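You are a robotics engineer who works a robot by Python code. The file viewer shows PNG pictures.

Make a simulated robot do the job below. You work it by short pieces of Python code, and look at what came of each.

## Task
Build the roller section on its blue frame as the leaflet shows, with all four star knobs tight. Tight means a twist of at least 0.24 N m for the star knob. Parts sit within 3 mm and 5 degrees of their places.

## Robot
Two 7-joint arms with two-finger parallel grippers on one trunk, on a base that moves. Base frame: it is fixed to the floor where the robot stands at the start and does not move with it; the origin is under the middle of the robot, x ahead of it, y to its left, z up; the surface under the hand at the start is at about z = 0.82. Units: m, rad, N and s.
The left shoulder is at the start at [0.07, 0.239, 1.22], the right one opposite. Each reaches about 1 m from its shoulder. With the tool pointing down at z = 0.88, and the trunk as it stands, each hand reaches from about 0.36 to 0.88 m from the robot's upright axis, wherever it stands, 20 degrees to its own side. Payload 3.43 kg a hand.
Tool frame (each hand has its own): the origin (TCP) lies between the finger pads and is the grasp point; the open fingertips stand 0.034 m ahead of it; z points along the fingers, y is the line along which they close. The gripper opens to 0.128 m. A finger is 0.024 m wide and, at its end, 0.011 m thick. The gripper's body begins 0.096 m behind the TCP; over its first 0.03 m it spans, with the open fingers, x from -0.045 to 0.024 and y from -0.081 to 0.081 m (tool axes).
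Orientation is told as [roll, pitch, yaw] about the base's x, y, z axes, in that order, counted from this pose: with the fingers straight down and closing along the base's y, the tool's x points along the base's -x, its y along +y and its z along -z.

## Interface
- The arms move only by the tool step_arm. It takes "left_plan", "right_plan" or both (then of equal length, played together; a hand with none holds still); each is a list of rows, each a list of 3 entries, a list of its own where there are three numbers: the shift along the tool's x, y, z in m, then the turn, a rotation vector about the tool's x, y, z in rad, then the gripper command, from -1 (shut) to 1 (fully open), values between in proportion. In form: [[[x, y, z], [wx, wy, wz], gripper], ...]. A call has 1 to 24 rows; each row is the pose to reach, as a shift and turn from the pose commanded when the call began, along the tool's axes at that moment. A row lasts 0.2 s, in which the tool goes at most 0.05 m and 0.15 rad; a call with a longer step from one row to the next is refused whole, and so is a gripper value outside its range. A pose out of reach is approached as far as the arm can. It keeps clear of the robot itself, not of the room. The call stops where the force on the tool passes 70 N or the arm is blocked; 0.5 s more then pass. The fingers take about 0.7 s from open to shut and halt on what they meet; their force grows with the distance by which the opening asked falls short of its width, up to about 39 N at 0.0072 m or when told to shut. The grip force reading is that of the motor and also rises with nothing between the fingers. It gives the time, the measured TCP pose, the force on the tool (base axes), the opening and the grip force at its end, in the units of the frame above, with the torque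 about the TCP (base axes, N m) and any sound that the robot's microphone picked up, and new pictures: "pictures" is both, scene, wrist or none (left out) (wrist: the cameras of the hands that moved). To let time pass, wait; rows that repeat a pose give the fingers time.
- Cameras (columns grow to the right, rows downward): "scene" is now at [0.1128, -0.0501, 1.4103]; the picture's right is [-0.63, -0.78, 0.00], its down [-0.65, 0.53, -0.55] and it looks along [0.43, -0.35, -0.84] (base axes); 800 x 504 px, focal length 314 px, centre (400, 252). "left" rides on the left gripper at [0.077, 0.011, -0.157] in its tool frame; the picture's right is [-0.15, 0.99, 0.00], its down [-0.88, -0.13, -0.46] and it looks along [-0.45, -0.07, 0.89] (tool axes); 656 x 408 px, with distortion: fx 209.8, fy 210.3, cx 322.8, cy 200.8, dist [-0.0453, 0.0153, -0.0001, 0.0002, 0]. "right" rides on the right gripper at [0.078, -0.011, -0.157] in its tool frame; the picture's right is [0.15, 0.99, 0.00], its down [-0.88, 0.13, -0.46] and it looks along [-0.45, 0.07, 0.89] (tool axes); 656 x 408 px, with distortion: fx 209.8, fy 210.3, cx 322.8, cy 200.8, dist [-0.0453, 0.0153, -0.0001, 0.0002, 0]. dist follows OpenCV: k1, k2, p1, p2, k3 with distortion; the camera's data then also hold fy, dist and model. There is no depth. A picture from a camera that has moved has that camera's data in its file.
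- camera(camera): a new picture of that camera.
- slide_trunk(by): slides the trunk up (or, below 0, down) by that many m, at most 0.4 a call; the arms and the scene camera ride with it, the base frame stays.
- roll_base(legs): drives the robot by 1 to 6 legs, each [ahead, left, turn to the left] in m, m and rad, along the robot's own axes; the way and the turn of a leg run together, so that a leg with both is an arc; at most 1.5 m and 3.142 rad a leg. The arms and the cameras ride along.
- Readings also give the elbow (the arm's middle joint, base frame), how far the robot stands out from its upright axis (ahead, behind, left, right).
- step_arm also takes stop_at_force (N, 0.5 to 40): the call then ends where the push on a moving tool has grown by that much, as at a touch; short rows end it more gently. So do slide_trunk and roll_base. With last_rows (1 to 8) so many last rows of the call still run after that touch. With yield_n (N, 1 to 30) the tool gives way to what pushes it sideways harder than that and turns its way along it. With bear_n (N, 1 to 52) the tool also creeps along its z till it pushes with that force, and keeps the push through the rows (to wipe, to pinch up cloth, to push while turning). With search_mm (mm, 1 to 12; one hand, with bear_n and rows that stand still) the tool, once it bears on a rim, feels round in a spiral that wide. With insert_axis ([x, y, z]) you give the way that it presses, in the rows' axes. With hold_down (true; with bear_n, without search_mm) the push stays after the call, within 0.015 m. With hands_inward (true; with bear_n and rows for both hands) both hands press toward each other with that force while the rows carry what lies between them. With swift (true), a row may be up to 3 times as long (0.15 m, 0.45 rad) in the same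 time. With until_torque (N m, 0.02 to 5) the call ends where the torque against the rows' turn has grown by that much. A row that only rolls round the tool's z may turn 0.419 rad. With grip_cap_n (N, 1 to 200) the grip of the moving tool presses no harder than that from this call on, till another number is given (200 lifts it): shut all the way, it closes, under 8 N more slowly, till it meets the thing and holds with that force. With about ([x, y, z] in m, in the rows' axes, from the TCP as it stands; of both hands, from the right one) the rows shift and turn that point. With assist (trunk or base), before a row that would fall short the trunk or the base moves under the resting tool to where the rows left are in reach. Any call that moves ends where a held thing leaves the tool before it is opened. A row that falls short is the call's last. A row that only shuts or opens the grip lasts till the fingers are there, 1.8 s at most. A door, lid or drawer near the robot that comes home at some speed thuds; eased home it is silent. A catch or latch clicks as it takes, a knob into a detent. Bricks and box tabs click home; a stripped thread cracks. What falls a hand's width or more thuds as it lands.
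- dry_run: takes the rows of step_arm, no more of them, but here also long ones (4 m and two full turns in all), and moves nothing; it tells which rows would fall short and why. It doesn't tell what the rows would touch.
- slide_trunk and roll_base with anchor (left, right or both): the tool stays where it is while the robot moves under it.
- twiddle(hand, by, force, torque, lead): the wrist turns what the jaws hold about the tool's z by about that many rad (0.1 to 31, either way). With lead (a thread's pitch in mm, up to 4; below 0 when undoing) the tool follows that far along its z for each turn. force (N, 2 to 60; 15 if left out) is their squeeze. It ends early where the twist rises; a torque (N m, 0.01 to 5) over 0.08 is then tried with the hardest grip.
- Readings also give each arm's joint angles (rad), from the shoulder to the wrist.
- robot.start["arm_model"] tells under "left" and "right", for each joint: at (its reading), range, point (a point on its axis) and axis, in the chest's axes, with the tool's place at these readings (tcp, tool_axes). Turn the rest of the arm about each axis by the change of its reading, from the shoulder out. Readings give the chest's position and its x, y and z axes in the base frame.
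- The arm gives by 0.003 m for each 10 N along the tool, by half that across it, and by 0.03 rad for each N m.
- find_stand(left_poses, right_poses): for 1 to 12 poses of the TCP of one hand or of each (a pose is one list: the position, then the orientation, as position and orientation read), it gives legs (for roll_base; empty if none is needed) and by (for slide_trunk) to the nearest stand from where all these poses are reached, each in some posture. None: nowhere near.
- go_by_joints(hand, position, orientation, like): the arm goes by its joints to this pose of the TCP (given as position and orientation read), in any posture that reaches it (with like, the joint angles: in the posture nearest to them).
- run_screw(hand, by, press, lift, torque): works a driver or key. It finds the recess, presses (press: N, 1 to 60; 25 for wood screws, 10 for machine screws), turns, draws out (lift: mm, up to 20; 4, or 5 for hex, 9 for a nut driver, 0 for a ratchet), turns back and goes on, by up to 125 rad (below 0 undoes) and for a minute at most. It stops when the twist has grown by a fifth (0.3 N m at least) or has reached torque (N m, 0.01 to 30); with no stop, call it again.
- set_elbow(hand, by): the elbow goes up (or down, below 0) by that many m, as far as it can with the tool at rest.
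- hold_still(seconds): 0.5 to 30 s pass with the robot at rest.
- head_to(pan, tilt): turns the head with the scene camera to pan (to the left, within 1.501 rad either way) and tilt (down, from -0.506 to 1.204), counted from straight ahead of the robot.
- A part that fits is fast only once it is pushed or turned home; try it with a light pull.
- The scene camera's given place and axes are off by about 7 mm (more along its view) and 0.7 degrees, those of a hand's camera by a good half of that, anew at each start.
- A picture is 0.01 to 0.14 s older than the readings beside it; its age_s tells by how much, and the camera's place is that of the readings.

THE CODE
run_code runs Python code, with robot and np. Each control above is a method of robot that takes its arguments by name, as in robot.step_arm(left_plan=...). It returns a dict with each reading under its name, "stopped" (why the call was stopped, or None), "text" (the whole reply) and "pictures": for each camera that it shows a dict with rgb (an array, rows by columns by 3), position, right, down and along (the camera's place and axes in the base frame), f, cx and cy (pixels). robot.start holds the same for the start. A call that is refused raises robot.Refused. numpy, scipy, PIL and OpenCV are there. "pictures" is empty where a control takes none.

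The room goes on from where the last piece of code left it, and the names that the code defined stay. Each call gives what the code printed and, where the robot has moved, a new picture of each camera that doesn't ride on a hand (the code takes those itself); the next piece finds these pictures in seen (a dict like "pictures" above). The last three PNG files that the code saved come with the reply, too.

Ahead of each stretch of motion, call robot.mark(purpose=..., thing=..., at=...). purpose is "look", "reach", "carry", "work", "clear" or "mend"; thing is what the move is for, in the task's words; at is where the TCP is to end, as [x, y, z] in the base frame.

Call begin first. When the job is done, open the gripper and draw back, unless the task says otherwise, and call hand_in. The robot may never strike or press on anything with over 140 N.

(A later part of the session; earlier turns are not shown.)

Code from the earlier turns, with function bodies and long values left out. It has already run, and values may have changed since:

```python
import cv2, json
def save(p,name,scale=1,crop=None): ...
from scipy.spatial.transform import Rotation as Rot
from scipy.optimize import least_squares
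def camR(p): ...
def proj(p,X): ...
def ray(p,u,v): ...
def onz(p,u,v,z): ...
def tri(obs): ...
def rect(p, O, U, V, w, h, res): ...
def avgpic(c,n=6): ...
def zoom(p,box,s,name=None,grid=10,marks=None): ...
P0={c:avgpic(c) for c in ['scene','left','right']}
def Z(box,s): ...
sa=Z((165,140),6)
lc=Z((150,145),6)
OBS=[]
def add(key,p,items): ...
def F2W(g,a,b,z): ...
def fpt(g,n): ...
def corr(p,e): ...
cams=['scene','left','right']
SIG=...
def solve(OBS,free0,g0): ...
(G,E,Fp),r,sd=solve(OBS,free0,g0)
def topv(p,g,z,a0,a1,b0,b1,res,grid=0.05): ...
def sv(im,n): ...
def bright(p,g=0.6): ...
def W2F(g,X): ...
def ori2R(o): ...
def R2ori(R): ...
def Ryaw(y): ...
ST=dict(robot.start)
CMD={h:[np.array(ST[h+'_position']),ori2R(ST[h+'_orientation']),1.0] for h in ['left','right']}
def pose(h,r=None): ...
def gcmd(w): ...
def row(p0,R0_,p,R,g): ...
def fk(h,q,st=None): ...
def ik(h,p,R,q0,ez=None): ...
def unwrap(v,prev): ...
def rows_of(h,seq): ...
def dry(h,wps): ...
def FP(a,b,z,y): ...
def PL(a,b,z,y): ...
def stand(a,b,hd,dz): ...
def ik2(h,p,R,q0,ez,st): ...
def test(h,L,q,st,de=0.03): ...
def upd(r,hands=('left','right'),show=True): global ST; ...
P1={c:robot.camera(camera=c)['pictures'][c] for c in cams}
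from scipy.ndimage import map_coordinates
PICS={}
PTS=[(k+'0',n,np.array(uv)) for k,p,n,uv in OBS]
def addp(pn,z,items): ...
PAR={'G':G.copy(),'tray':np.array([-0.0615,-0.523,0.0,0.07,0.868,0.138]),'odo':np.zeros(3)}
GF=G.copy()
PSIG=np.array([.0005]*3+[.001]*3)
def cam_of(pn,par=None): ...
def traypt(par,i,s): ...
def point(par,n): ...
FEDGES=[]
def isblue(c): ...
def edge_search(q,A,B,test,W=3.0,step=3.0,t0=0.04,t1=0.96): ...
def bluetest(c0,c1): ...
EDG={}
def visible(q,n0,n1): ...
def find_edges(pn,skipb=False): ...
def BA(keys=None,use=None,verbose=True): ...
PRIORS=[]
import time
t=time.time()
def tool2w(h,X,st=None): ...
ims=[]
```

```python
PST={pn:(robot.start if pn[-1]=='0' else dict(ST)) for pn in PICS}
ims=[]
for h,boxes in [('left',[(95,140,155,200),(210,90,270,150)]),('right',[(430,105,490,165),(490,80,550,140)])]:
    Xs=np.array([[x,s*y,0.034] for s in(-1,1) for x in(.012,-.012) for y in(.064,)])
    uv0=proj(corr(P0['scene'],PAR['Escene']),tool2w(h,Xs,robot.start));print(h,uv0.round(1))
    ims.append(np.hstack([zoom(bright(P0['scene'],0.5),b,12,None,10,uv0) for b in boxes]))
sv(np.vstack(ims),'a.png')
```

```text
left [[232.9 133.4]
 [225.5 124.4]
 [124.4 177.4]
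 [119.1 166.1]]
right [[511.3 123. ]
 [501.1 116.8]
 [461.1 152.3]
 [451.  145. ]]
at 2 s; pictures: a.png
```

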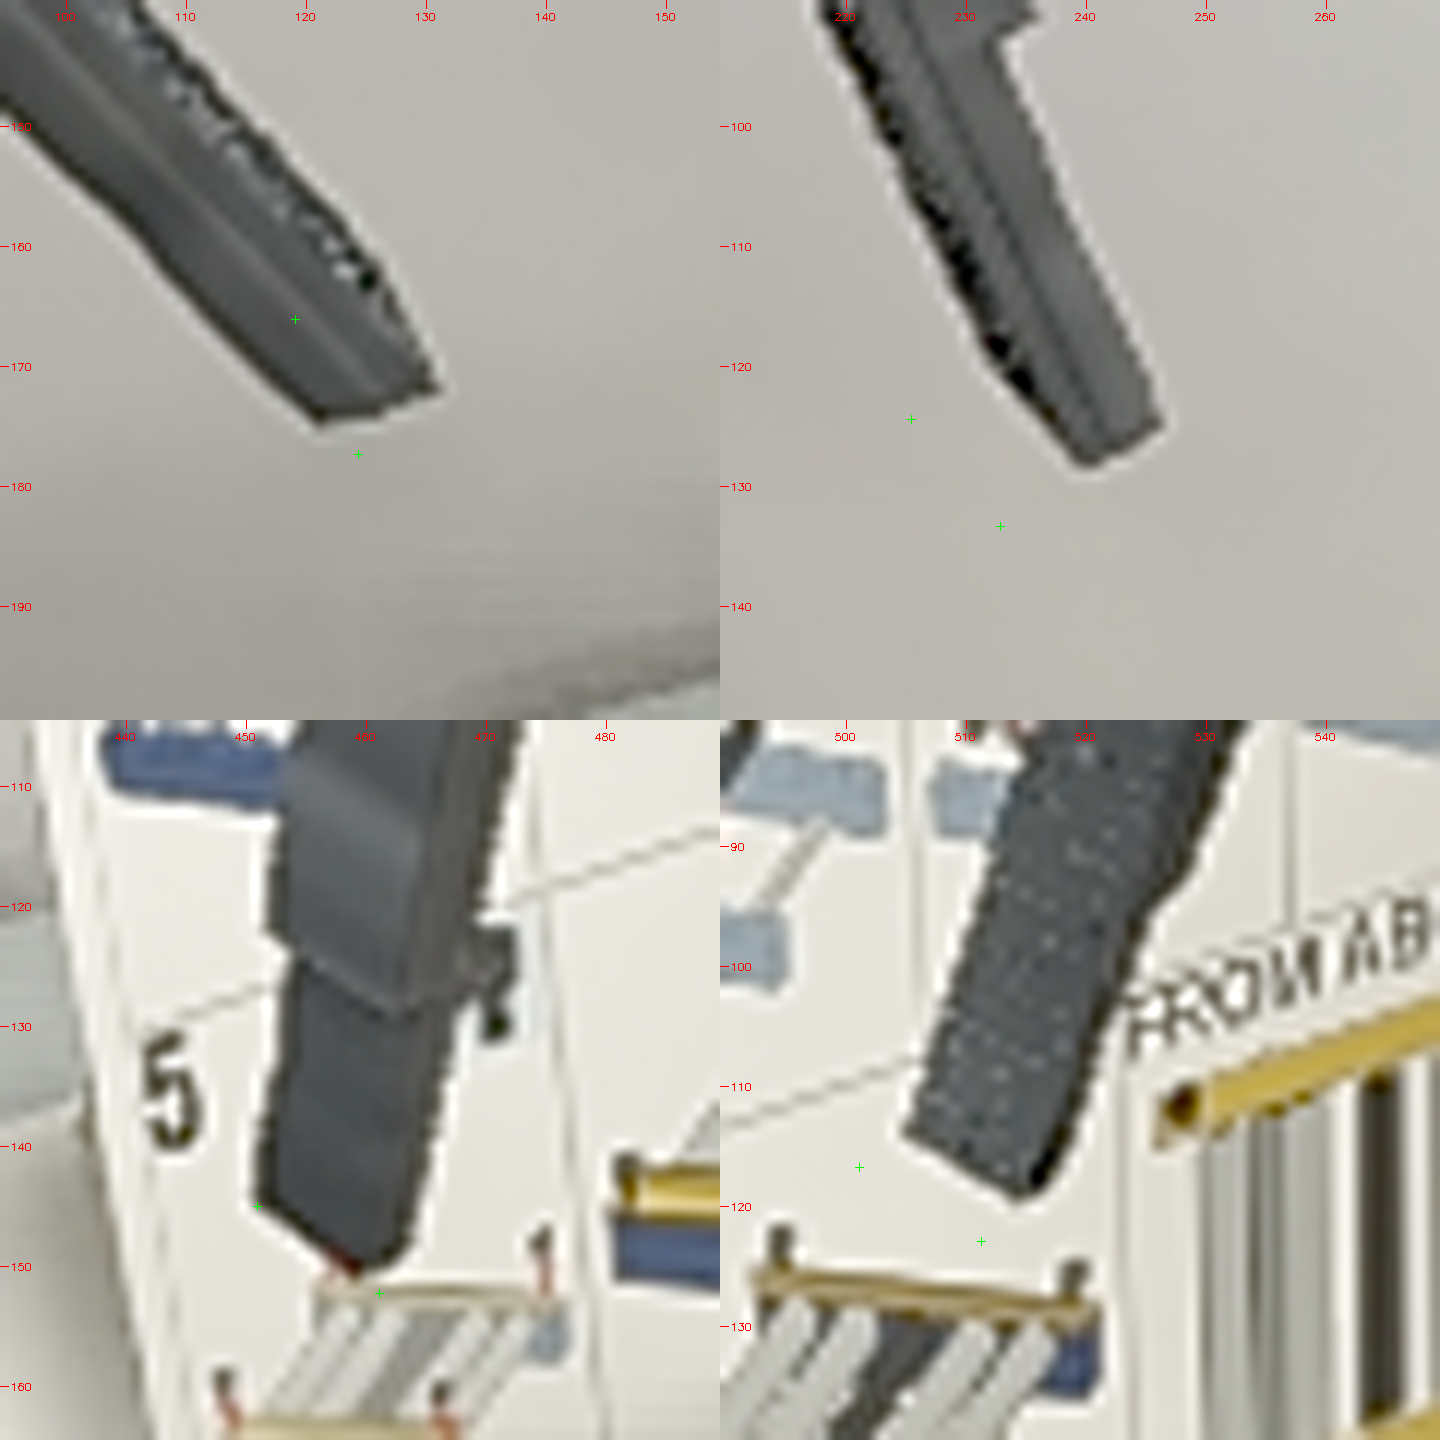

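```python
TOOLP={}
def addtip(pn,h,st,items):
    for sx,sy,u,v in items:
        n='T%d'%len(TOOLP);TOOLP[n]=(pose(h,st),sx,sy,st[h+'_finger_gap']);PTS.append((pn,n,np.array([u,v])))
PAR['fing']=np.array([0.0,0.012,0.034,0.0])
_point=point
def point(par,n):
    if n in TOOLP:
        (p,R),sx,sy,gap=TOOLP[n];f=par['fing'];return p+R@np.array([f[0]+sx*f[1],sy*(gap/2+f[3]),f[2]])
    return _point(par,n)
PRIORS.append(lambda par:(par['fing']-[0,.012,.034,0])/[.0005,.001,.0007,.0004])
for c in cams: PICS[c+'T']=(c,P0[c],1)
addtip('leftT','left',robot.start,[(1,-1,242.0,177.7),(-1,-1,249.2,199.6),(1,1,382.6,158.3),(-1,1,382.8,182.0)])
addtip('rightT','right',robot.start,[(1,-1,255.8,160.3),(-1,-1,255.7,183.3),(1,1,388.7,179.3),(-1,1,382.7,200.0)])
addtip('sceneT','left',robot.start,[(1,-1,239.8,128.7),(-1,-1,231.8,119.5),(1,1,131.5,172.2),(-1,1,126,161.8)])
addtip('sceneT','right',robot.start,[(1,-1,514.6,119.8),(-1,-1,504.5,113.8),(1,1,463.8,148.8)])
SIG={'scene':np.array([.007,.007,.012,.009,.009,.009]),'left':np.array([.005,.005,.008,.007,.007,.007]),'right':np.array([.005,.005,.008,.007,.007,.007])}
BA(verbose=False)
for pn in ['scene0','left0','right0','scene1','left1','right1']: find_edges(pn)
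sd=BA()
```

```text
scene0 pts 25 0.29 edges 348 0.13 [ 0.0913 -0.0488  0.1983 -0.3828 -0.2956  0.5702]
scene1 pts 9 0.26 edges 385 0.13 [ 0.076   0.0263  0.051   0.2974 -0.1406 -0.441 ]
left0 pts 21 0.47 edges 262 0.11 [-0.0849 -0.0525  0.4564  0.8188 -0.0311  0.1899]
left1 pts 32 0.47 edges 218 0.14 [ 0.4058  0.0748 -0.4535 -0.6083 -0.1886 -0.2792]
right0 pts 18 0.31 edges 206 0.11 [ 0.3923 -0.1229  0.08    0.0169  0.4997 -0.2226]
right1 pts 14 0.49 edges 227 0.21 [-0.4004  0.157  -0.3073  0.0848 -0.531   0.1369]
sceneT pts 7 0.27 edges 0  [-0.1608  0.0528 -0.2719  0.0479  0.4159 -0.0675]
leftT pts 4 0.18 edges 0  [-0.2014 -0.0093  0.0237  0.0048  0.139   0.1218]
rightT pts 4 0.22 edges 0  [ 0.0281 -0.0294  0.1868 -0.0205 -0.0244  0.0322]
G [ 0.4763 -0.1381 -0.265   0.8238  0.0698  0.2095  0.1281  0.1635  0.152   0.1849  0.0142] +- [1.3 0.9 1.9 1.6 0.3 0.4 0.3 0.4 0.4 0.5 0.6]
tray [-0.0582 -0.5222 -0.0006  0.0717  0.855   0.1403] +- [1.  0.9 2.6 0.3 1.7 0.5]
odo [ 0.0012  0.0015 -0.0011] +- [0.8 0.9 1. ]
Escene [ 0.0025  0.011  -0.0022 -0.002  -0.0033  0.002 ] +- [1.3 1.  1.2 1.4 1.6 1.6]
Eleft [ 0.0096  0.0013  0.0104  0.0103 -0.0046  0.002 ] +- [0.7 0.9 1.3 2.1 1.6 1.7]
Eright [ 0.0028  0.0001 -0.0021  0.0048 -0.0024 -0.0026] +- [0.7 0.9 1.3 1.8 1.5 1.8]
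k2 [ 0.236  -0.0019  0.8544] +- [2.8 1.5 3.5]
hBf [ 0.2355 -0.2768  0.8284] +- [1.9 1.6 2.6]
hBn [-0.1307 -0.2597  0.8238] +- [1.1 0.9 1.8]
k1 [0.215  0.2047 0.8517] +- [3.4 2.2 4.6]
k3 [ 0.2211 -0.1331  0.8557] +- [3.7 2.  4.8]
k4 [ 0.0049 -0.7506  0.8581] +- [1.3 3.5 3.3]
hAR [ 0.3423 -0.1076  0.826 ] +- [4.  2.6 5.5]
hAL [0.3068 0.2588 0.8242] +- [4.7 2.6 5.4]
fing [-0.      0.0117  0.034   0.0009] +- [0.5 0.2 0.7 0.3]
at 2 s; pictures: none, as the robot has not moved
```

```python
G=PAR['G'].copy();yw=G[2]
robot.mark(purpose='reach',thing='black roller',at=traypt(PAR,5,0).tolist())
r=upd(robot.slide_trunk(by=0.12,anchor='both'))
print(ST['chest position'])
pb=traypt(PAR,5,0);print(pb,W2F(G,pb))
def up(p,z): return np.array([p[0],p[1],z])
dry('right',[(up(pb,0.96),Ryaw(yw)),(up(pb,0.875),Ryaw(yw)),(up(pb,0.98),Ryaw(yw)),FP(0,0,0.98,yw),FP(0,0,0.90,yw),FP(0,0.147,0.98,yw),FP(0,0.147,0.90,yw)])
dry('left',[FP(0.2,0.05,1.17,yw+0.7),FP(0.22,0.27,1.15,yw+1.57)])
```

```text
t 4.3 stopped: None
  left F [ 0.0312 -0.164   1.1891] ori [0.001, 0.003, -0.267] f [0.4, 0.3, -0.6] tq [0.02, -0.03, -0.01] gap 0.128 gf 0.2 elb [0.008 0.171 1.352] q [ 1.6   0.19 -1.36  1.79 -1.5   1.78 -1.53]
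  right F [-0.1084 -0.5856  1.0977] ori [0.003, 0.004, -0.268] f [-0.5, 0.1, 0.5] tq [0.01, -0.03, 0.01] gap 0.1281 gf 0.0 elb [-0.379 -0.779  1.396] q [-0.15  1.73  0.03  2.3  -1.53  1.38 -2.4 ]
[-0.0237, -0.1275, 1.3377]
[ 0.2384 -0.7733  0.855 ] [-0.0632 -0.6753  0.855 ]
right hand would fall short: row 4, 5, 6, 7 (row 4: joint 1, 2 at its end (1 is at the shoulder); short by 0.348 m and 0.0 rad; another posture of the arm reaches the last pose; with assist the robot looks for a place from which the rows are in reach)
every row is in reach
at 4 s; pictures: scene
```

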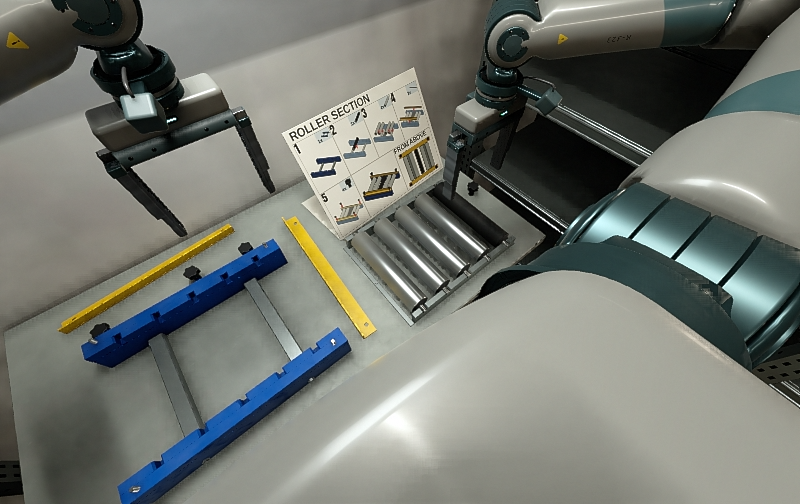

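```python
def plan(h,wps,v=0.04,w=0.13,n=None,ease=True):
    """wps: list of dict(p,R,g,r(blend),v). returns rows"""
    p0,Rc,g0=CMD[h];X=[np.r_[0,0,0,0,0,0,g0]];prev=np.zeros(3);V=[];Rr=[]
    R=Rc;g=g0;p=p0
    for wp in wps:
        p=np.array(wp.get('p',p));R=wp.get('R',R);g=wp.get('g',g)
        prev=unwrap(Rot.from_matrix(Rc.T@R).as_rotvec(),prev)
        X.append(np.r_[Rc.T@(p-p0),prev,g]);V.append(wp.get('v',v));Rr.append(wp.get('r',0.0))
    X=np.array(X);pts=[X[0]];vs=[];cur=X[0]
    def line(a,b,vv):
        for t in np.linspace(0,1,21)[1:]: pts.append(a+t*(b-a));vs.append(vv)
    for i in range(1,len(X)):
        if i<len(X)-1 and Rr[i-1]>0:
            l0=np.linalg.norm(X[i,:3]-X[i-1,:3])+1e-9;l1=np.linalg.norm(X[i+1,:3]-X[i,:3])+1e-9
            a=X[i]+(X[i-1]-X[i])*min(.5,Rr[i-1]/l0);b=X[i]+(X[i+1]-X[i])*min(.5,Rr[i-1]/l1)
            line(cur,a,V[i-1])
            for t in np.linspace(0,1,21)[1:]: pts.append((1-t)**2*a+2*t*(1-t)*X[i]+t*t*b);vs.append((1-t)*V[i-1]+t*V[i])
            cur=b
        else: line(cur,X[i],V[i-1]);cur=X[i]
    pts=np.array(pts);d=np.diff(pts,axis=0)
    c=np.maximum.reduce([np.linalg.norm(d[:,:3],axis=1)/np.array(vs),np.linalg.norm(d[:,3:6],axis=1)/w,np.abs(d[:,6])/0.6])+1e-9
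    S=np.r_[0,np.cumsum(c)]
    N=n or max(1,int(np.ceil(S[-1]+(1.4 if ease else 0))))
    wt=np.ones(N)
    if ease and N>=4: wt[0]=wt[-1]=.45;wt[1]=wt[-2]=.85
    s=np.cumsum(wt)/wt.sum()*S[-1]
    Y=np.stack([np.interp(s,S,pts[:,k]) for k in range(7)],1)
    return [[y[:3].tolist(),y[3:6].tolist(),float(np.clip(y[6],-1,1))] for y in Y]
def go(hold=0,show=True,**kw):
    pl={h:kw.pop(h) for h in ['left','right'] if h in kw}
    N=max(len(x) for x in pl.values())+hold
    pl={h:x+[x[-1]]*(N-len(x)) for h,x in pl.items()}
    r=robot.step_arm(**{h+'_plan':x for h,x in pl.items()},**kw)
    for h,x in pl.items(): CMD[h][2]=x[-1][2]
    return upd(r,list(pl),show)
def snap(c,name,edges=True,skipb=False):
    p=robot.camera(camera=c)['pictures'][c];PICS[name]=(c,p,1);PST[name]=dict(ST)
    if edges: find_edges(name,skipb)
    return p
snap('scene','scene2');snap('left','left2');snap('right','right2')
q,e=ik2('right',up(pb,0.97),Ryaw(yw),np.array([0.1,1.2,-0.2,2.0,-1.9,1.5,-2.7]),1.19,ST);print(q,e,W2F(G,fk('right',q)[2][3]))
qa=np.array(ST['right_joint angles'])
for t in np.linspace(0,1,6):
    a,_,pts=fk('right',qa+t*(q-qa));print(W2F(G,a),W2F(G,pts[3]))
r=upd(robot.go_by_joints(hand='right',position=up(pb,0.97).tolist(),orientation=[0,0,float(yw)],like=q.tolist()))
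p=snap('right','right3');save(p,'r.png',2)
dry('right',[(up(pb,0.875),Ryaw(yw)),(up(pb,0.98),Ryaw(yw)),FP(0,0,0.98,yw),FP(0,0,0.90,yw),FP(0,0.147,0.98,yw),FP(0,0.147,0.90,yw)])
```

```text
[-0.0078  1.2212 -0.037   1.9285 -1.9142  1.6509 -2.7963] 8.992495621522418e-06 [-0.3902 -0.7602  1.19  ]
[-0.1127 -0.583   1.1006] [-0.3793 -0.7812  1.3997]
[-0.0949 -0.608   1.0824] [-0.3864 -0.7858  1.3578]
[-0.0815 -0.6311  1.0601] [-0.3911 -0.786   1.3153]
[-0.072  -0.6508  1.0337] [-0.3933 -0.7818  1.2728]
[-0.066  -0.6659  1.0035] [-0.393  -0.7731  1.2309]
[-0.0632 -0.6753  0.97  ] [-0.3902 -0.7602  1.19  ]
t 6.3 stopped: None
  left F [ 0.0308 -0.163   1.1895] ori [0.001, 0.003, -0.267] f [0.4, 0.4, 0.1] tq [0.02, -0.01, 0.03] gap 0.128 gf 0.0 elb [0.009 0.166 1.356] q [ 1.6   0.19 -1.36  1.79 -1.5   1.78 -1.53]
  right F [-0.0621 -0.6759  0.9691] ori [0.0, 0.0, -0.263] f [-0.8, -0.1, 0.0] tq [0.02, -0.01, 0.01] gap 0.1281 gf 0.1 elb [-0.39  -0.766  1.215] q [-0.02  1.28 -0.08  1.94 -1.88  1.59 -2.77]
right hand would fall short: row 3, 4, 5, 6 (row 3: the arm would meet the other arm; short by 0.257 m and 0.0 rad; another posture of the arm reaches the last pose; with assist the robot looks for a place from which the rows are in reach)
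at 6 s; pictures: scene, r.png
```

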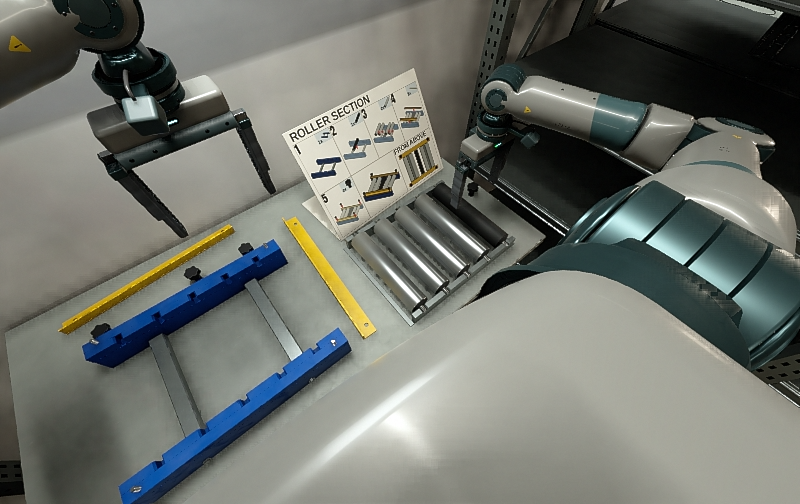

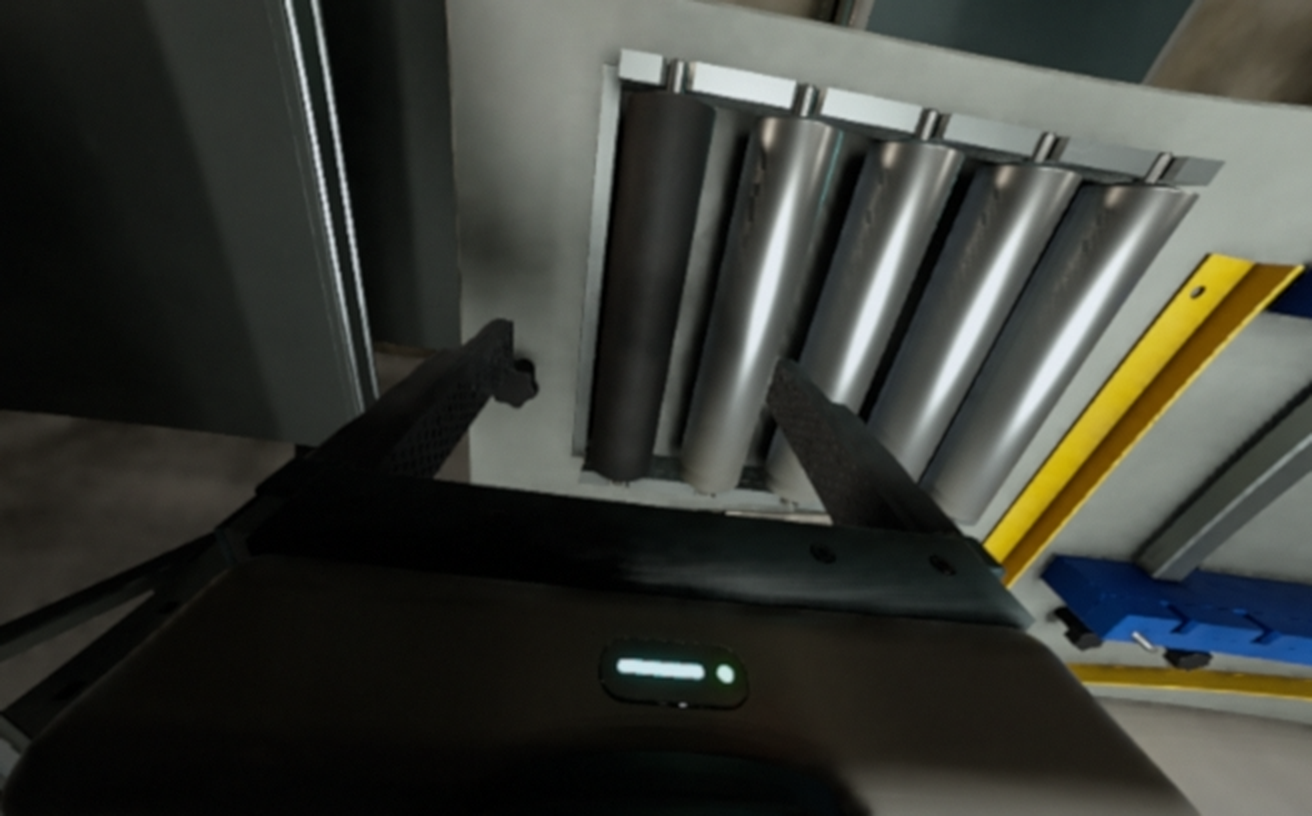

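```python
def cyl_outline(q,A,B,r,n=30):
    d=(B-A)/np.linalg.norm(B-A);c=q['position']-A;c-=d*(c@d);D=np.linalg.norm(c);e1=c/D;e2=np.cross(d,e1)
    out=[]
    for s in(1,-1):
        o=r*(r/D*e1+s*np.sqrt(1-(r/D)**2)*e2);out.append(A+o+np.linspace(0,1,n)[:,None]*(B-A))
    th=np.linspace(-1.5,1.5,13)
    for Pp in(A,B): out.append(Pp+r*(np.cos(th)[:,None]*e1+np.sin(th)[:,None]*e2))
    return np.vstack(out)
def dots(im,uv,box,s,col=(0,255,0)):
    for u,v in uv: cv2.circle(im,(int(round((u-box[0]+.5)*s)),int(round((v-box[1]+.5)*s))),1,col,-1)
    return im
q=cam_of('right3');box=(270,10,630,270);im=zoom(bright(q,.7),box,4,None,20)
for i in range(1,6):
    dots(im,proj(q,cyl_outline(q,traypt(PAR,i,-0.125),traypt(PAR,i,0.125),0.025)),box,4)
    dots(im,proj(q,np.array([traypt(PAR,i,-0.1403),traypt(PAR,i,0.1403)])),box,4,(255,0,0))
sv(im,'a.png')
sv(topv(bright(q,.7),G,0.855,-0.23,0.11,-0.80,-0.34,0.00035,0.02),'b.png')
```

```text
at 6 s; pictures: a.png, b.png
```

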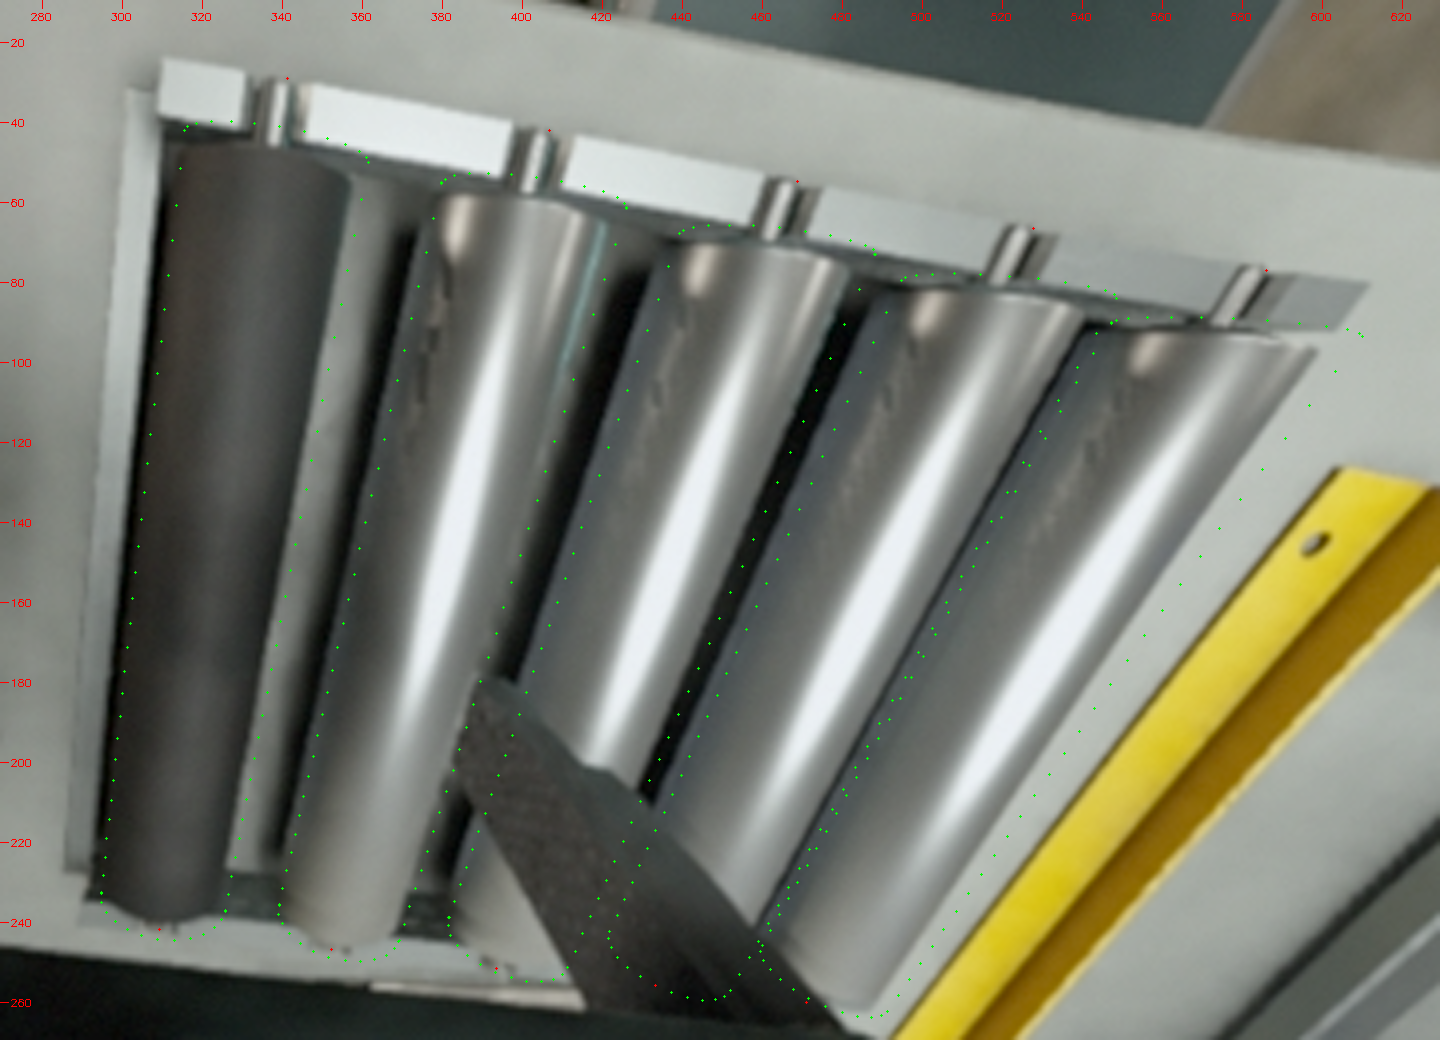

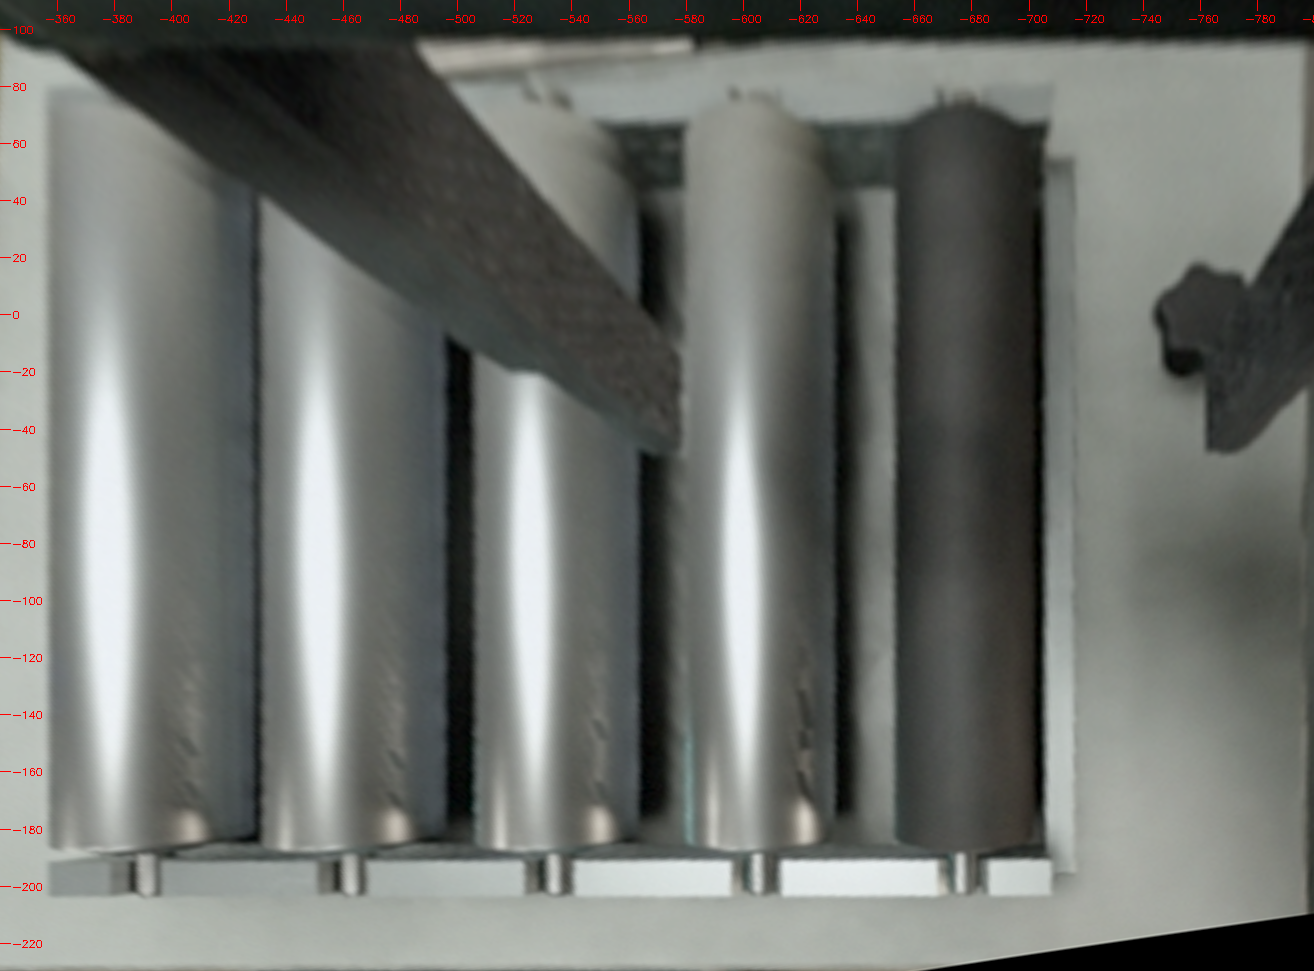

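```python
addp('right3',Z((270,10),4),[('r5n',279,80),('r4n',541,132),('r3n',787,181),('r2n',1024,227),('r1n',1255,267),('r5f',166,932),('hBn',1315,544)])
BA(verbose=False)
for pn in ['scene2','left2','right2','right3']: find_edges(pn)
sd=BA()
for i in range(1,6): print(i,W2F(G,traypt(PAR,i,0)))
qL=np.array(ST['left_joint angles'])
for a,b,z in [(0.2,0.1,1.17),(0.22,0.27,1.15),(0.24,0.27,1.12)]:
    qq,e=ik('left',F2W(G,a,b,z),Ryaw(yw+1.57),qL);print(qq,e,W2F(G,fk('left',qq)[2][3]))
```

```text
scene0 pts 25 0.29 edges 348 0.11 [ 0.1639 -0.0601  0.0327 -0.4987 -0.3591  0.3397]
scene1 pts 9 0.3 edges 385 0.13 [ 0.3448 -0.0569 -0.1996  0.1563 -0.161  -0.5082]
left0 pts 21 0.46 edges 262 0.13 [-0.098  -0.1311  0.5726  0.336   0.0874  0.1432]
left1 pts 32 0.52 edges 218 0.15 [ 0.3613 -0.0418 -0.2189 -1.0778 -0.0133  0.1575]
right0 pts 18 0.3 edges 206 0.13 [ 0.3641 -0.0544  0.3424  0.5529  1.2068 -0.0332]
right1 pts 14 0.5 edges 227 0.21 [-1.5378  0.2511 -0.2662  0.5726 -0.5141  0.235 ]
sceneT pts 7 0.26 edges 0  [-0.1186 -0.0718 -0.2536 -0.1863  0.3446 -0.0968]
leftT pts 4 0.2 edges 0  [-0.2267 -0.0482  0.0517 -0.023   0.1499  0.1526]
rightT pts 4 0.23 edges 0  [ 0.152  -0.0481  0.1883 -0.0344 -0.1329  0.039 ]
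scene2 pts 0  edges 370 0.11 [-0.4035  0.2415  0.5664  0.5127  0.1278  0.2587]
left2 pts 0  edges 218 0.14 [ 0.0544  0.2556 -0.2223  0.6753 -0.3199 -0.4677]
right2 pts 0  edges 223 0.22 [-0.2259 -0.101  -0.5116 -0.8126 -0.6631  0.0283]
right3 pts 7 0.7 edges 86 0.15 [ 0.3085 -0.0155  0.1294 -0.2951  0.3234 -0.3417]
G [ 0.4765 -0.1379 -0.2654  0.8229  0.0703  0.2097  0.1283  0.1636  0.1521  0.1851  0.0143] +- [1.2 0.8 1.7 1.4 0.2 0.4 0.2 0.3 0.4 0.4 0.6]
tray [-0.0581 -0.523   0.0009  0.0719  0.8537  0.1407] +- [0.9 0.7 2.3 0.2 1.5 0.4]
odo [ 0.0014  0.0014 -0.0008] +- [0.7 0.8 0.9]
Escene [ 0.0021  0.0111 -0.0024 -0.0015 -0.0039  0.0019] +- [1.2 1.  1.1 1.2 1.5 1.5]
Eleft [ 0.0095  0.0011  0.01    0.0115 -0.005   0.0012] +- [0.7 0.9 1.2 1.9 1.5 1.6]
Eright [ 0.0023  0.0008 -0.0023  0.0016 -0.0035 -0.0033] +- [0.7 0.8 1.2 1.4 1.3 1.6]
k2 [ 0.2365 -0.0018  0.8538] +- [2.7 1.4 3.4]
hBf [ 0.2358 -0.277   0.8277] +- [1.8 1.5 2.5]
hBn [-0.1307 -0.2599  0.8228] +- [1.  0.8 1.6]
k1 [0.2155 0.205  0.8515] +- [3.3 2.1 4.6]
k3 [ 0.2217 -0.1331  0.8548] +- [3.6 2.  4.8]
k4 [ 0.0051 -0.7521  0.857 ] +- [1.2 3.4 3.2]
hAR [ 0.3428 -0.1076  0.8257] +- [4.  2.6 5.5]
hAL [0.3075 0.2593 0.824 ] +- [4.6 2.6 5.4]
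fing [-0.      0.0117  0.034   0.001 ] +- [0.5 0.2 0.7 0.3]
1 [-0.0631 -0.3887  0.8537]
2 [-0.0631 -0.4607  0.8537]
3 [-0.063  -0.5326  0.8537]
4 [-0.0629 -0.6045  0.8537]
5 [-0.0629 -0.6765  0.8537]
[ 1.5644  0.579  -1.3719  1.4356 -1.6027  1.7637 -0.7149] 1.289668923879821e-05 [-0.0411  0.3284  1.3425]
[ 1.5434  0.7763 -1.381   1.2711 -1.6404  1.7279 -1.0804] 6.189749924551152e-06 [-0.0888  0.3982  1.3356]
[ 1.5109  0.7315 -1.398   1.176  -1.6633  1.676  -1.1321] 6.73553260200302e-06 [-0.077   0.3831  1.3236]
at 6 s; pictures: none, as the robot has not moved
```

```python
pb=traypt(PAR,5,0);ZG=0.868
robot.mark(purpose='reach',thing='black roller',at=up(pb,ZG).tolist())
Lp=plan('left',[dict(p=F2W(G,0.24,0.25,1.13),R=Ryaw(yw+np.pi/2))],v=0.04,w=0.125)
Rp=plan('right',[dict(p=up(pb,0.935),R=Ryaw(yw),g=gcmd(0.060),v=0.005),dict(p=up(pb,ZG),v=0.012)],n=len(Lp))
print(len(Lp),[ (round(r[0][2],3),round(r[2],2)) for r in Rp])
r=go(left=Lp,right=Rp)
print('err',np.array(ST['right_position'])-up(pb,ZG))
p=snap('right','right4');save(p,'r.png',2);p=snap('left','left4');save(p,'l.png',2)
```

```text
14 [(0.002, 0.93), (0.006, 0.8), (0.011, 0.65), (0.016, 0.49), (0.021, 0.34), (0.026, 0.19), (0.031, 0.03), (0.038, -0.06), (0.05, -0.06), (0.062, -0.06), (0.074, -0.06), (0.086, -0.06), (0.096, -0.06), (0.101, -0.06)]
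t 10.7 stopped: None
  left F [0.2409 0.25   1.1319] ori [0.001, -0.001, 1.303] f [0.3, 0.1, -0.9] tq [0.02, -0.01, 0.0] gap 0.128 gf 0.1 elb [-0.076  0.38   1.34 ] q [ 1.56  0.72 -1.46  1.21 -1.62  1.66 -1.08]
  right F [-0.0624 -0.6763  0.8694] ori [0.002, 0.0, -0.263] f [-0.2, -0.1, 0.7] tq [-0.02, -0.03, -0.01] gap 0.0602 gf 0.0 elb [-0.395 -0.747  1.155] q [-0.03  1.14 -0.19  1.81 -2.05  1.47 -2.85]
  extra {"left joints allow a turn about the tool's z of": [1.92, -4.014], "right joints allow a turn about the tool's z of": [6.283, -0.175]}
err [0.0005 0.0001 0.0014]
at 11 s; pictures: scene, r.png, l.png
```

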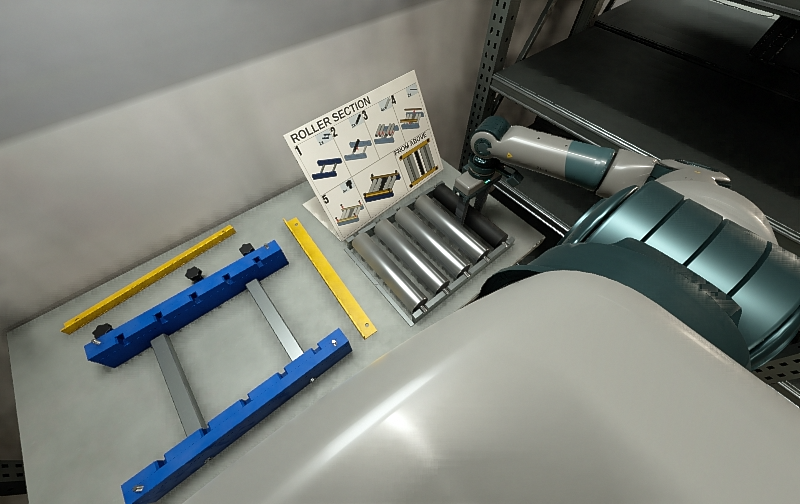

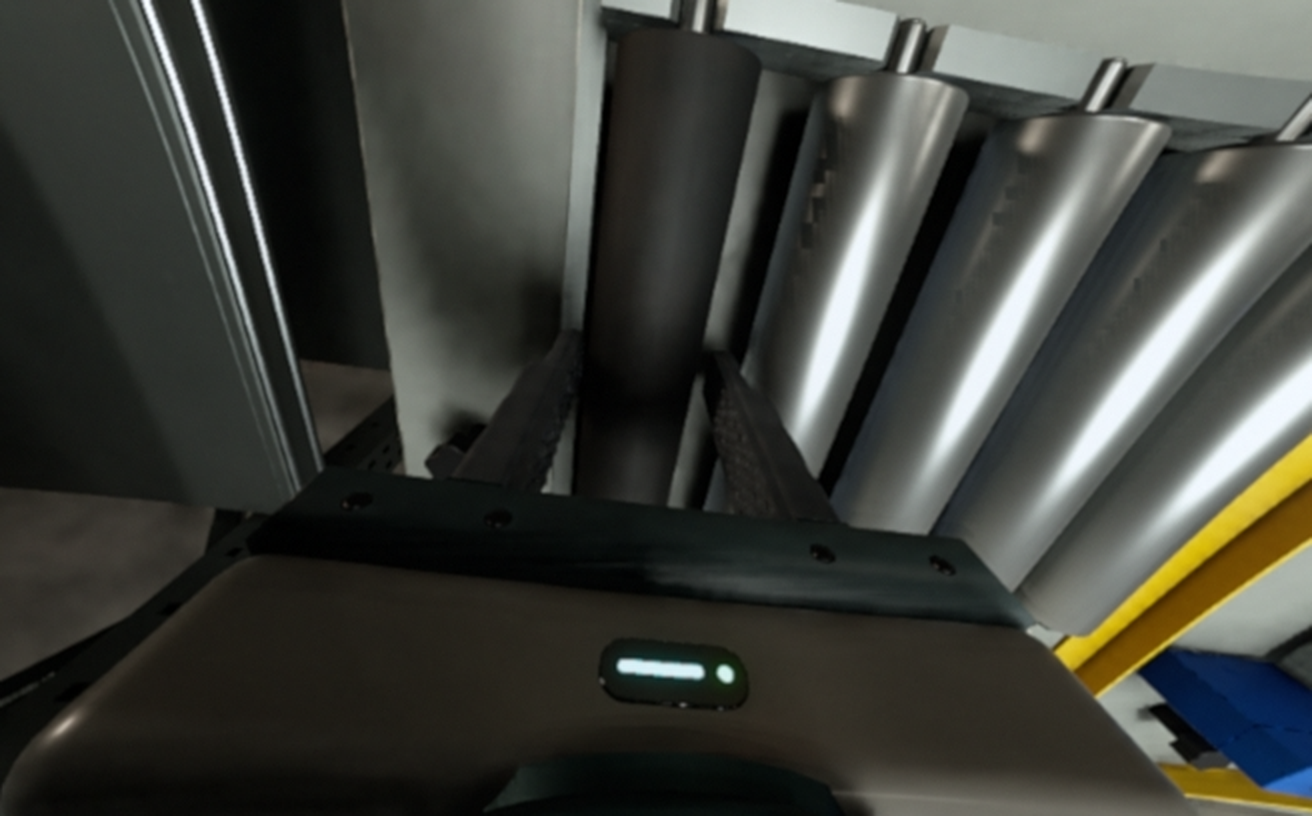

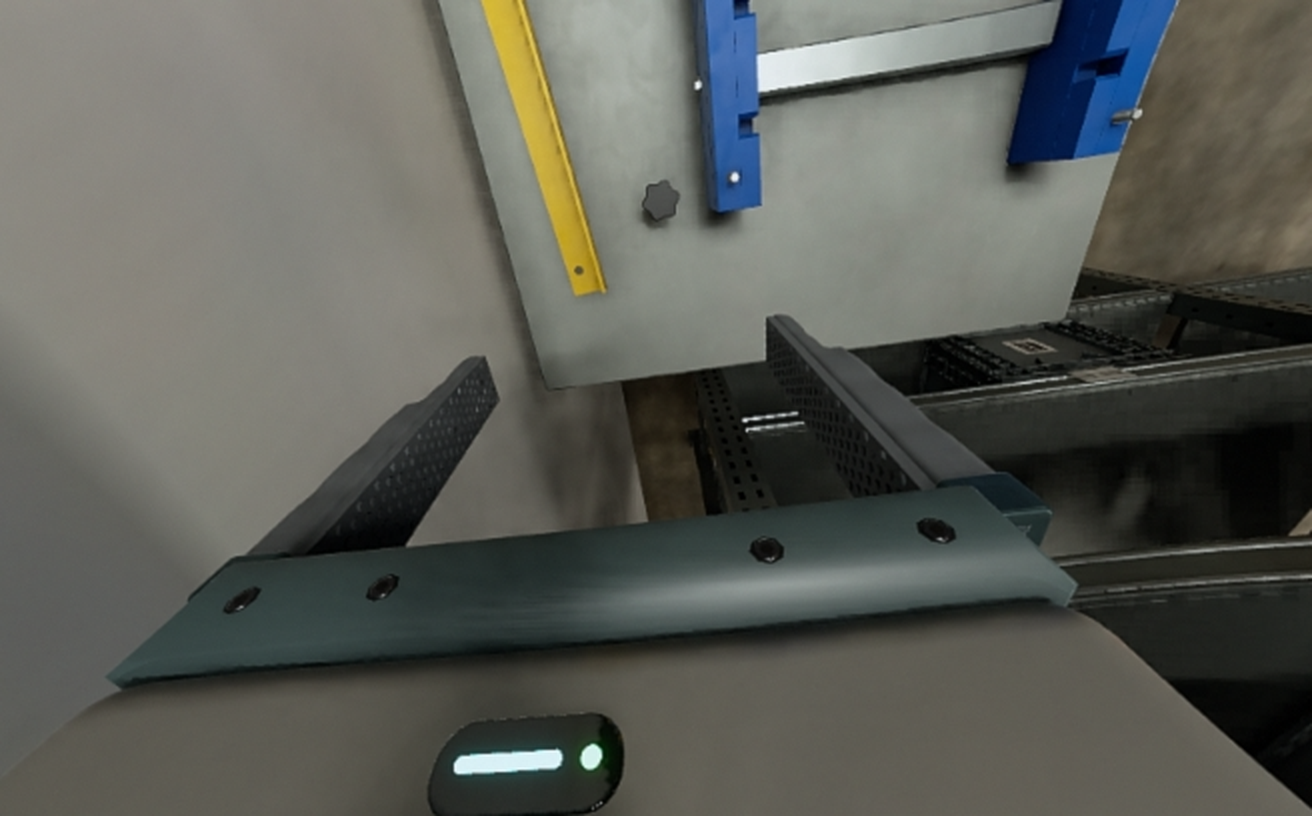

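```python
r=go(right=[[[0,0,0],[0,0,0],-1.0]])
p=snap('right','right5',edges=False);save(p,'r.png',2)
GR5=pose('right')
dry('right',[(up(pb,0.98),Ryaw(yw)),FP(0,0,0.98,yw),FP(0,0,0.90,yw),FP(0,0.15,0.98,yw),FP(0,0.15,0.90,yw)])
zoom(PICS['left4'][1],(230,0,600,160),4,'a.png',grid=10)
zoom(bright(PICS['right4'][1],.7),(290,0,656,110),4,'b.png',grid=10)
```

```text
t 11.7 stopped: None
  right F [-0.0626 -0.6762  0.869 ] ori [0.0, 0.002, -0.263] f [0.3, -2.4, -0.7] tq [-0.06, -0.04, 0.03] gap 0.0493 gf 38.9 elb [-0.395 -0.747  1.155] q [-0.03  1.14 -0.19  1.81 -2.05  1.47 -2.85]
  extra {'left_mean force': [0.1, 0.14, -0.09], 'right_mean force': [0.28, -1.6, 0.14], "right joints allow a turn about the tool's z of": [6.283, -0.175]}
every row is in reach
at 12 s; pictures: scene, r.png, a.png, b.png
```

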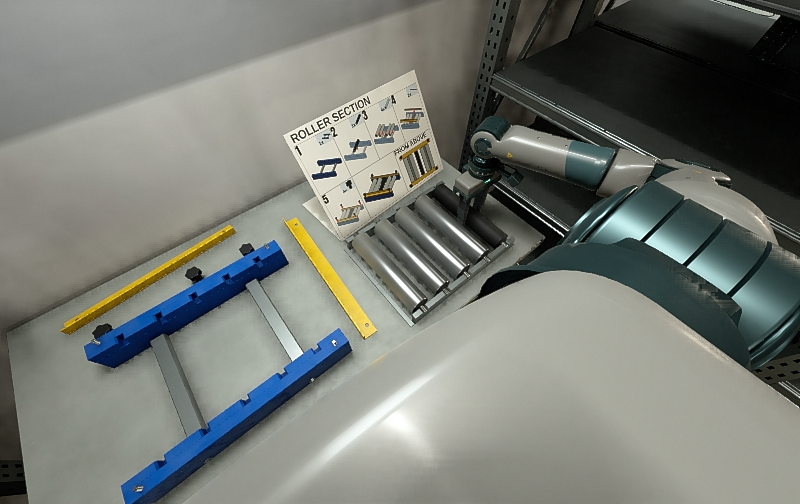

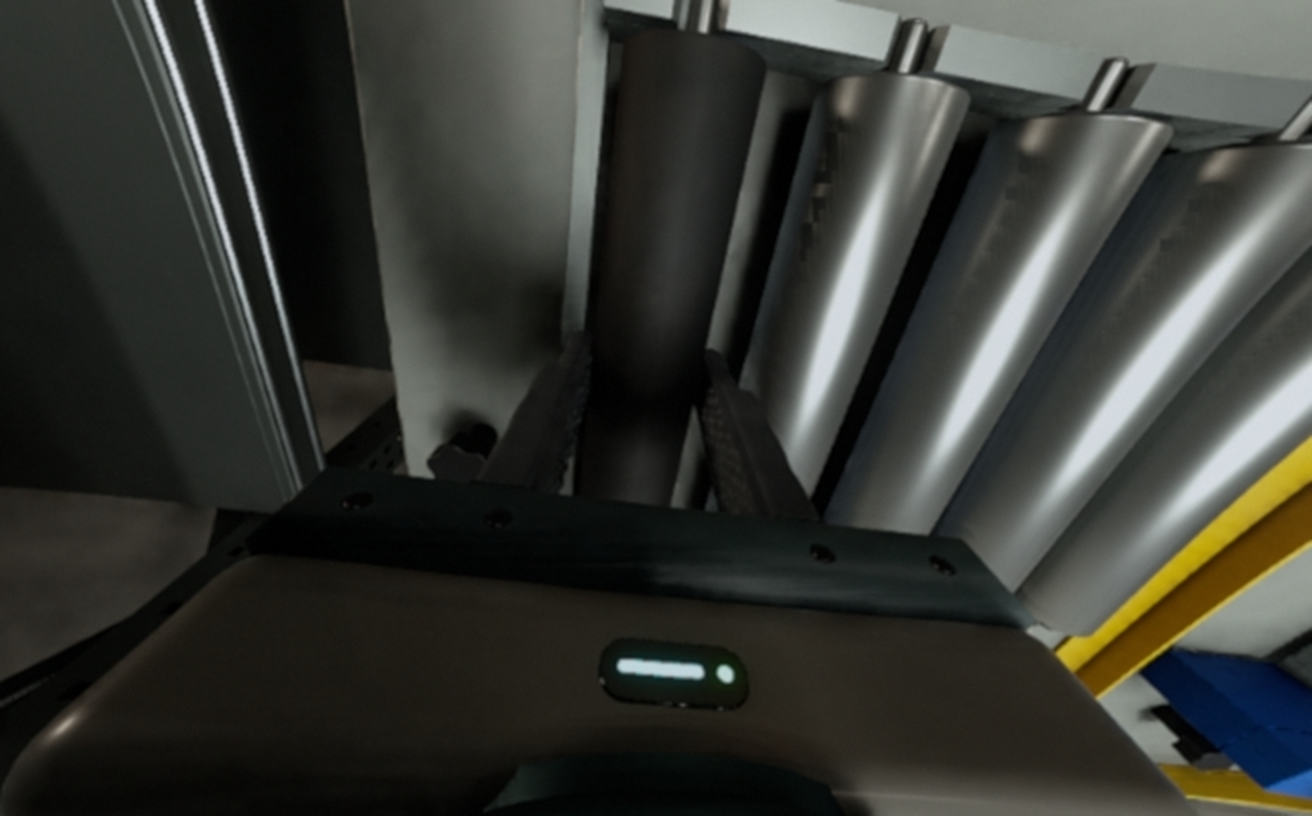

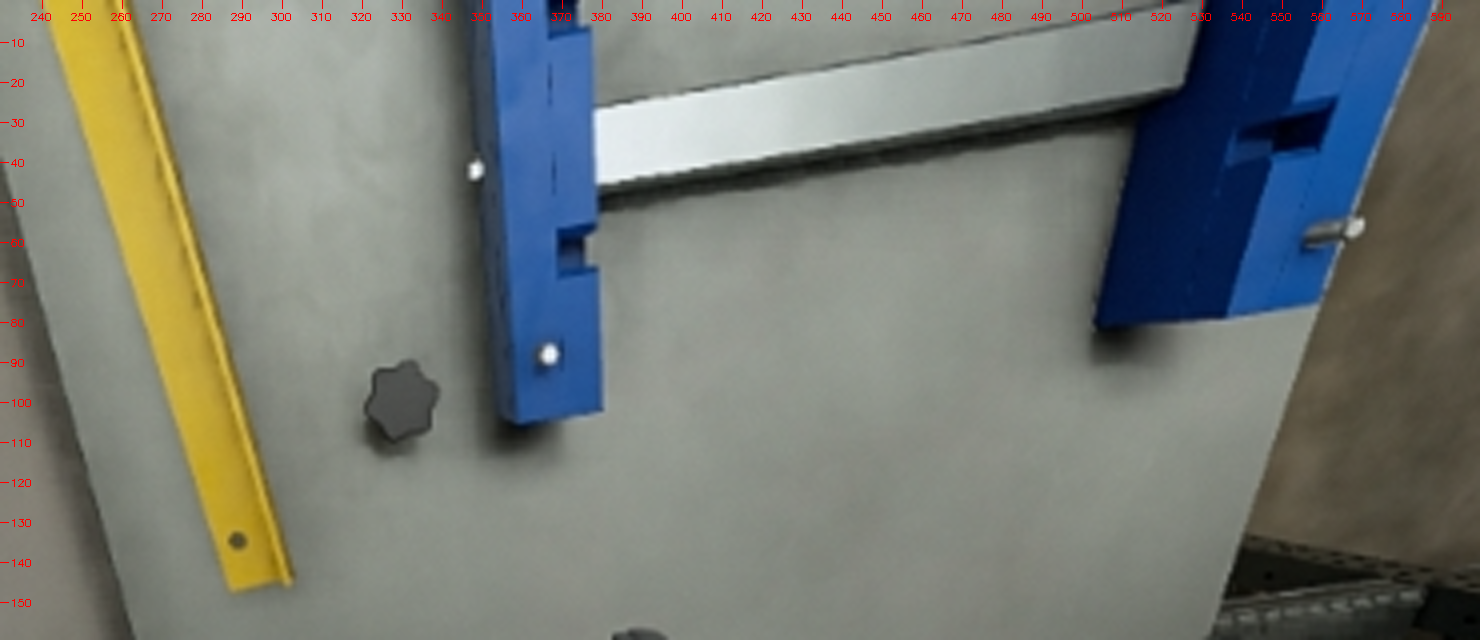

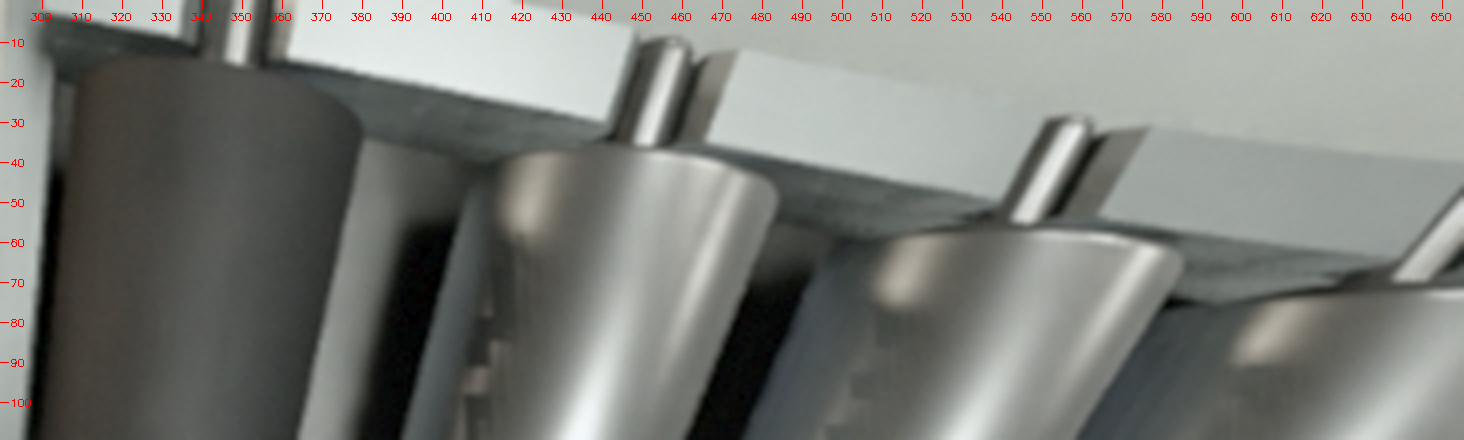

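```python
addp('left4',Z((230,0),4),[('FLs1',549,354),('NLs1',1354,227),('NLs0',1312,237),('k1',402,400),('hAL',238,541),('FLit',603,409),('FLot',517,424),('NLit',1226,318),('NLot',1322,303),('NLib',1096,328)])
addp('right4',Z((290,0),4),[('r4n',668,40),('r3n',1068,119)])
p0,_=pose('right')
robot.mark(purpose='carry',thing='black roller',at=F2W(G,0,0,0.896).tolist())
Rp=plan('right',[dict(p=up(p0,0.975),r=0.06,v=0.03),dict(p=F2W(G,0,0,0.975),R=Ryaw(yw),r=0.03,v=0.048),dict(p=F2W(G,0,0,0.942),v=0.03)]);print(len(Rp))
if len(Rp)<=24:
    r=go(right=Rp)
    p=snap('right','right6');save(p,'r.png',2);p=snap('scene','scene6')
```

```text
20
t 17.0 stopped: None
  right F [0.0019 0.001  0.9423] ori [-0.001, 0.003, -0.27] f [-0.7, 0.1, -7.8] tq [-0.01, 0.03, 0.01] gap 0.0493 gf 39.3 elb [-0.029 -0.338  1.168] q [ 1.15  0.03 -1.51  1.66 -1.99  1.65 -1.55]
  extra {"right joints allow a turn about the tool's z of": [4.712, -1.571]}
at 17 s; pictures: scene, r.png
```

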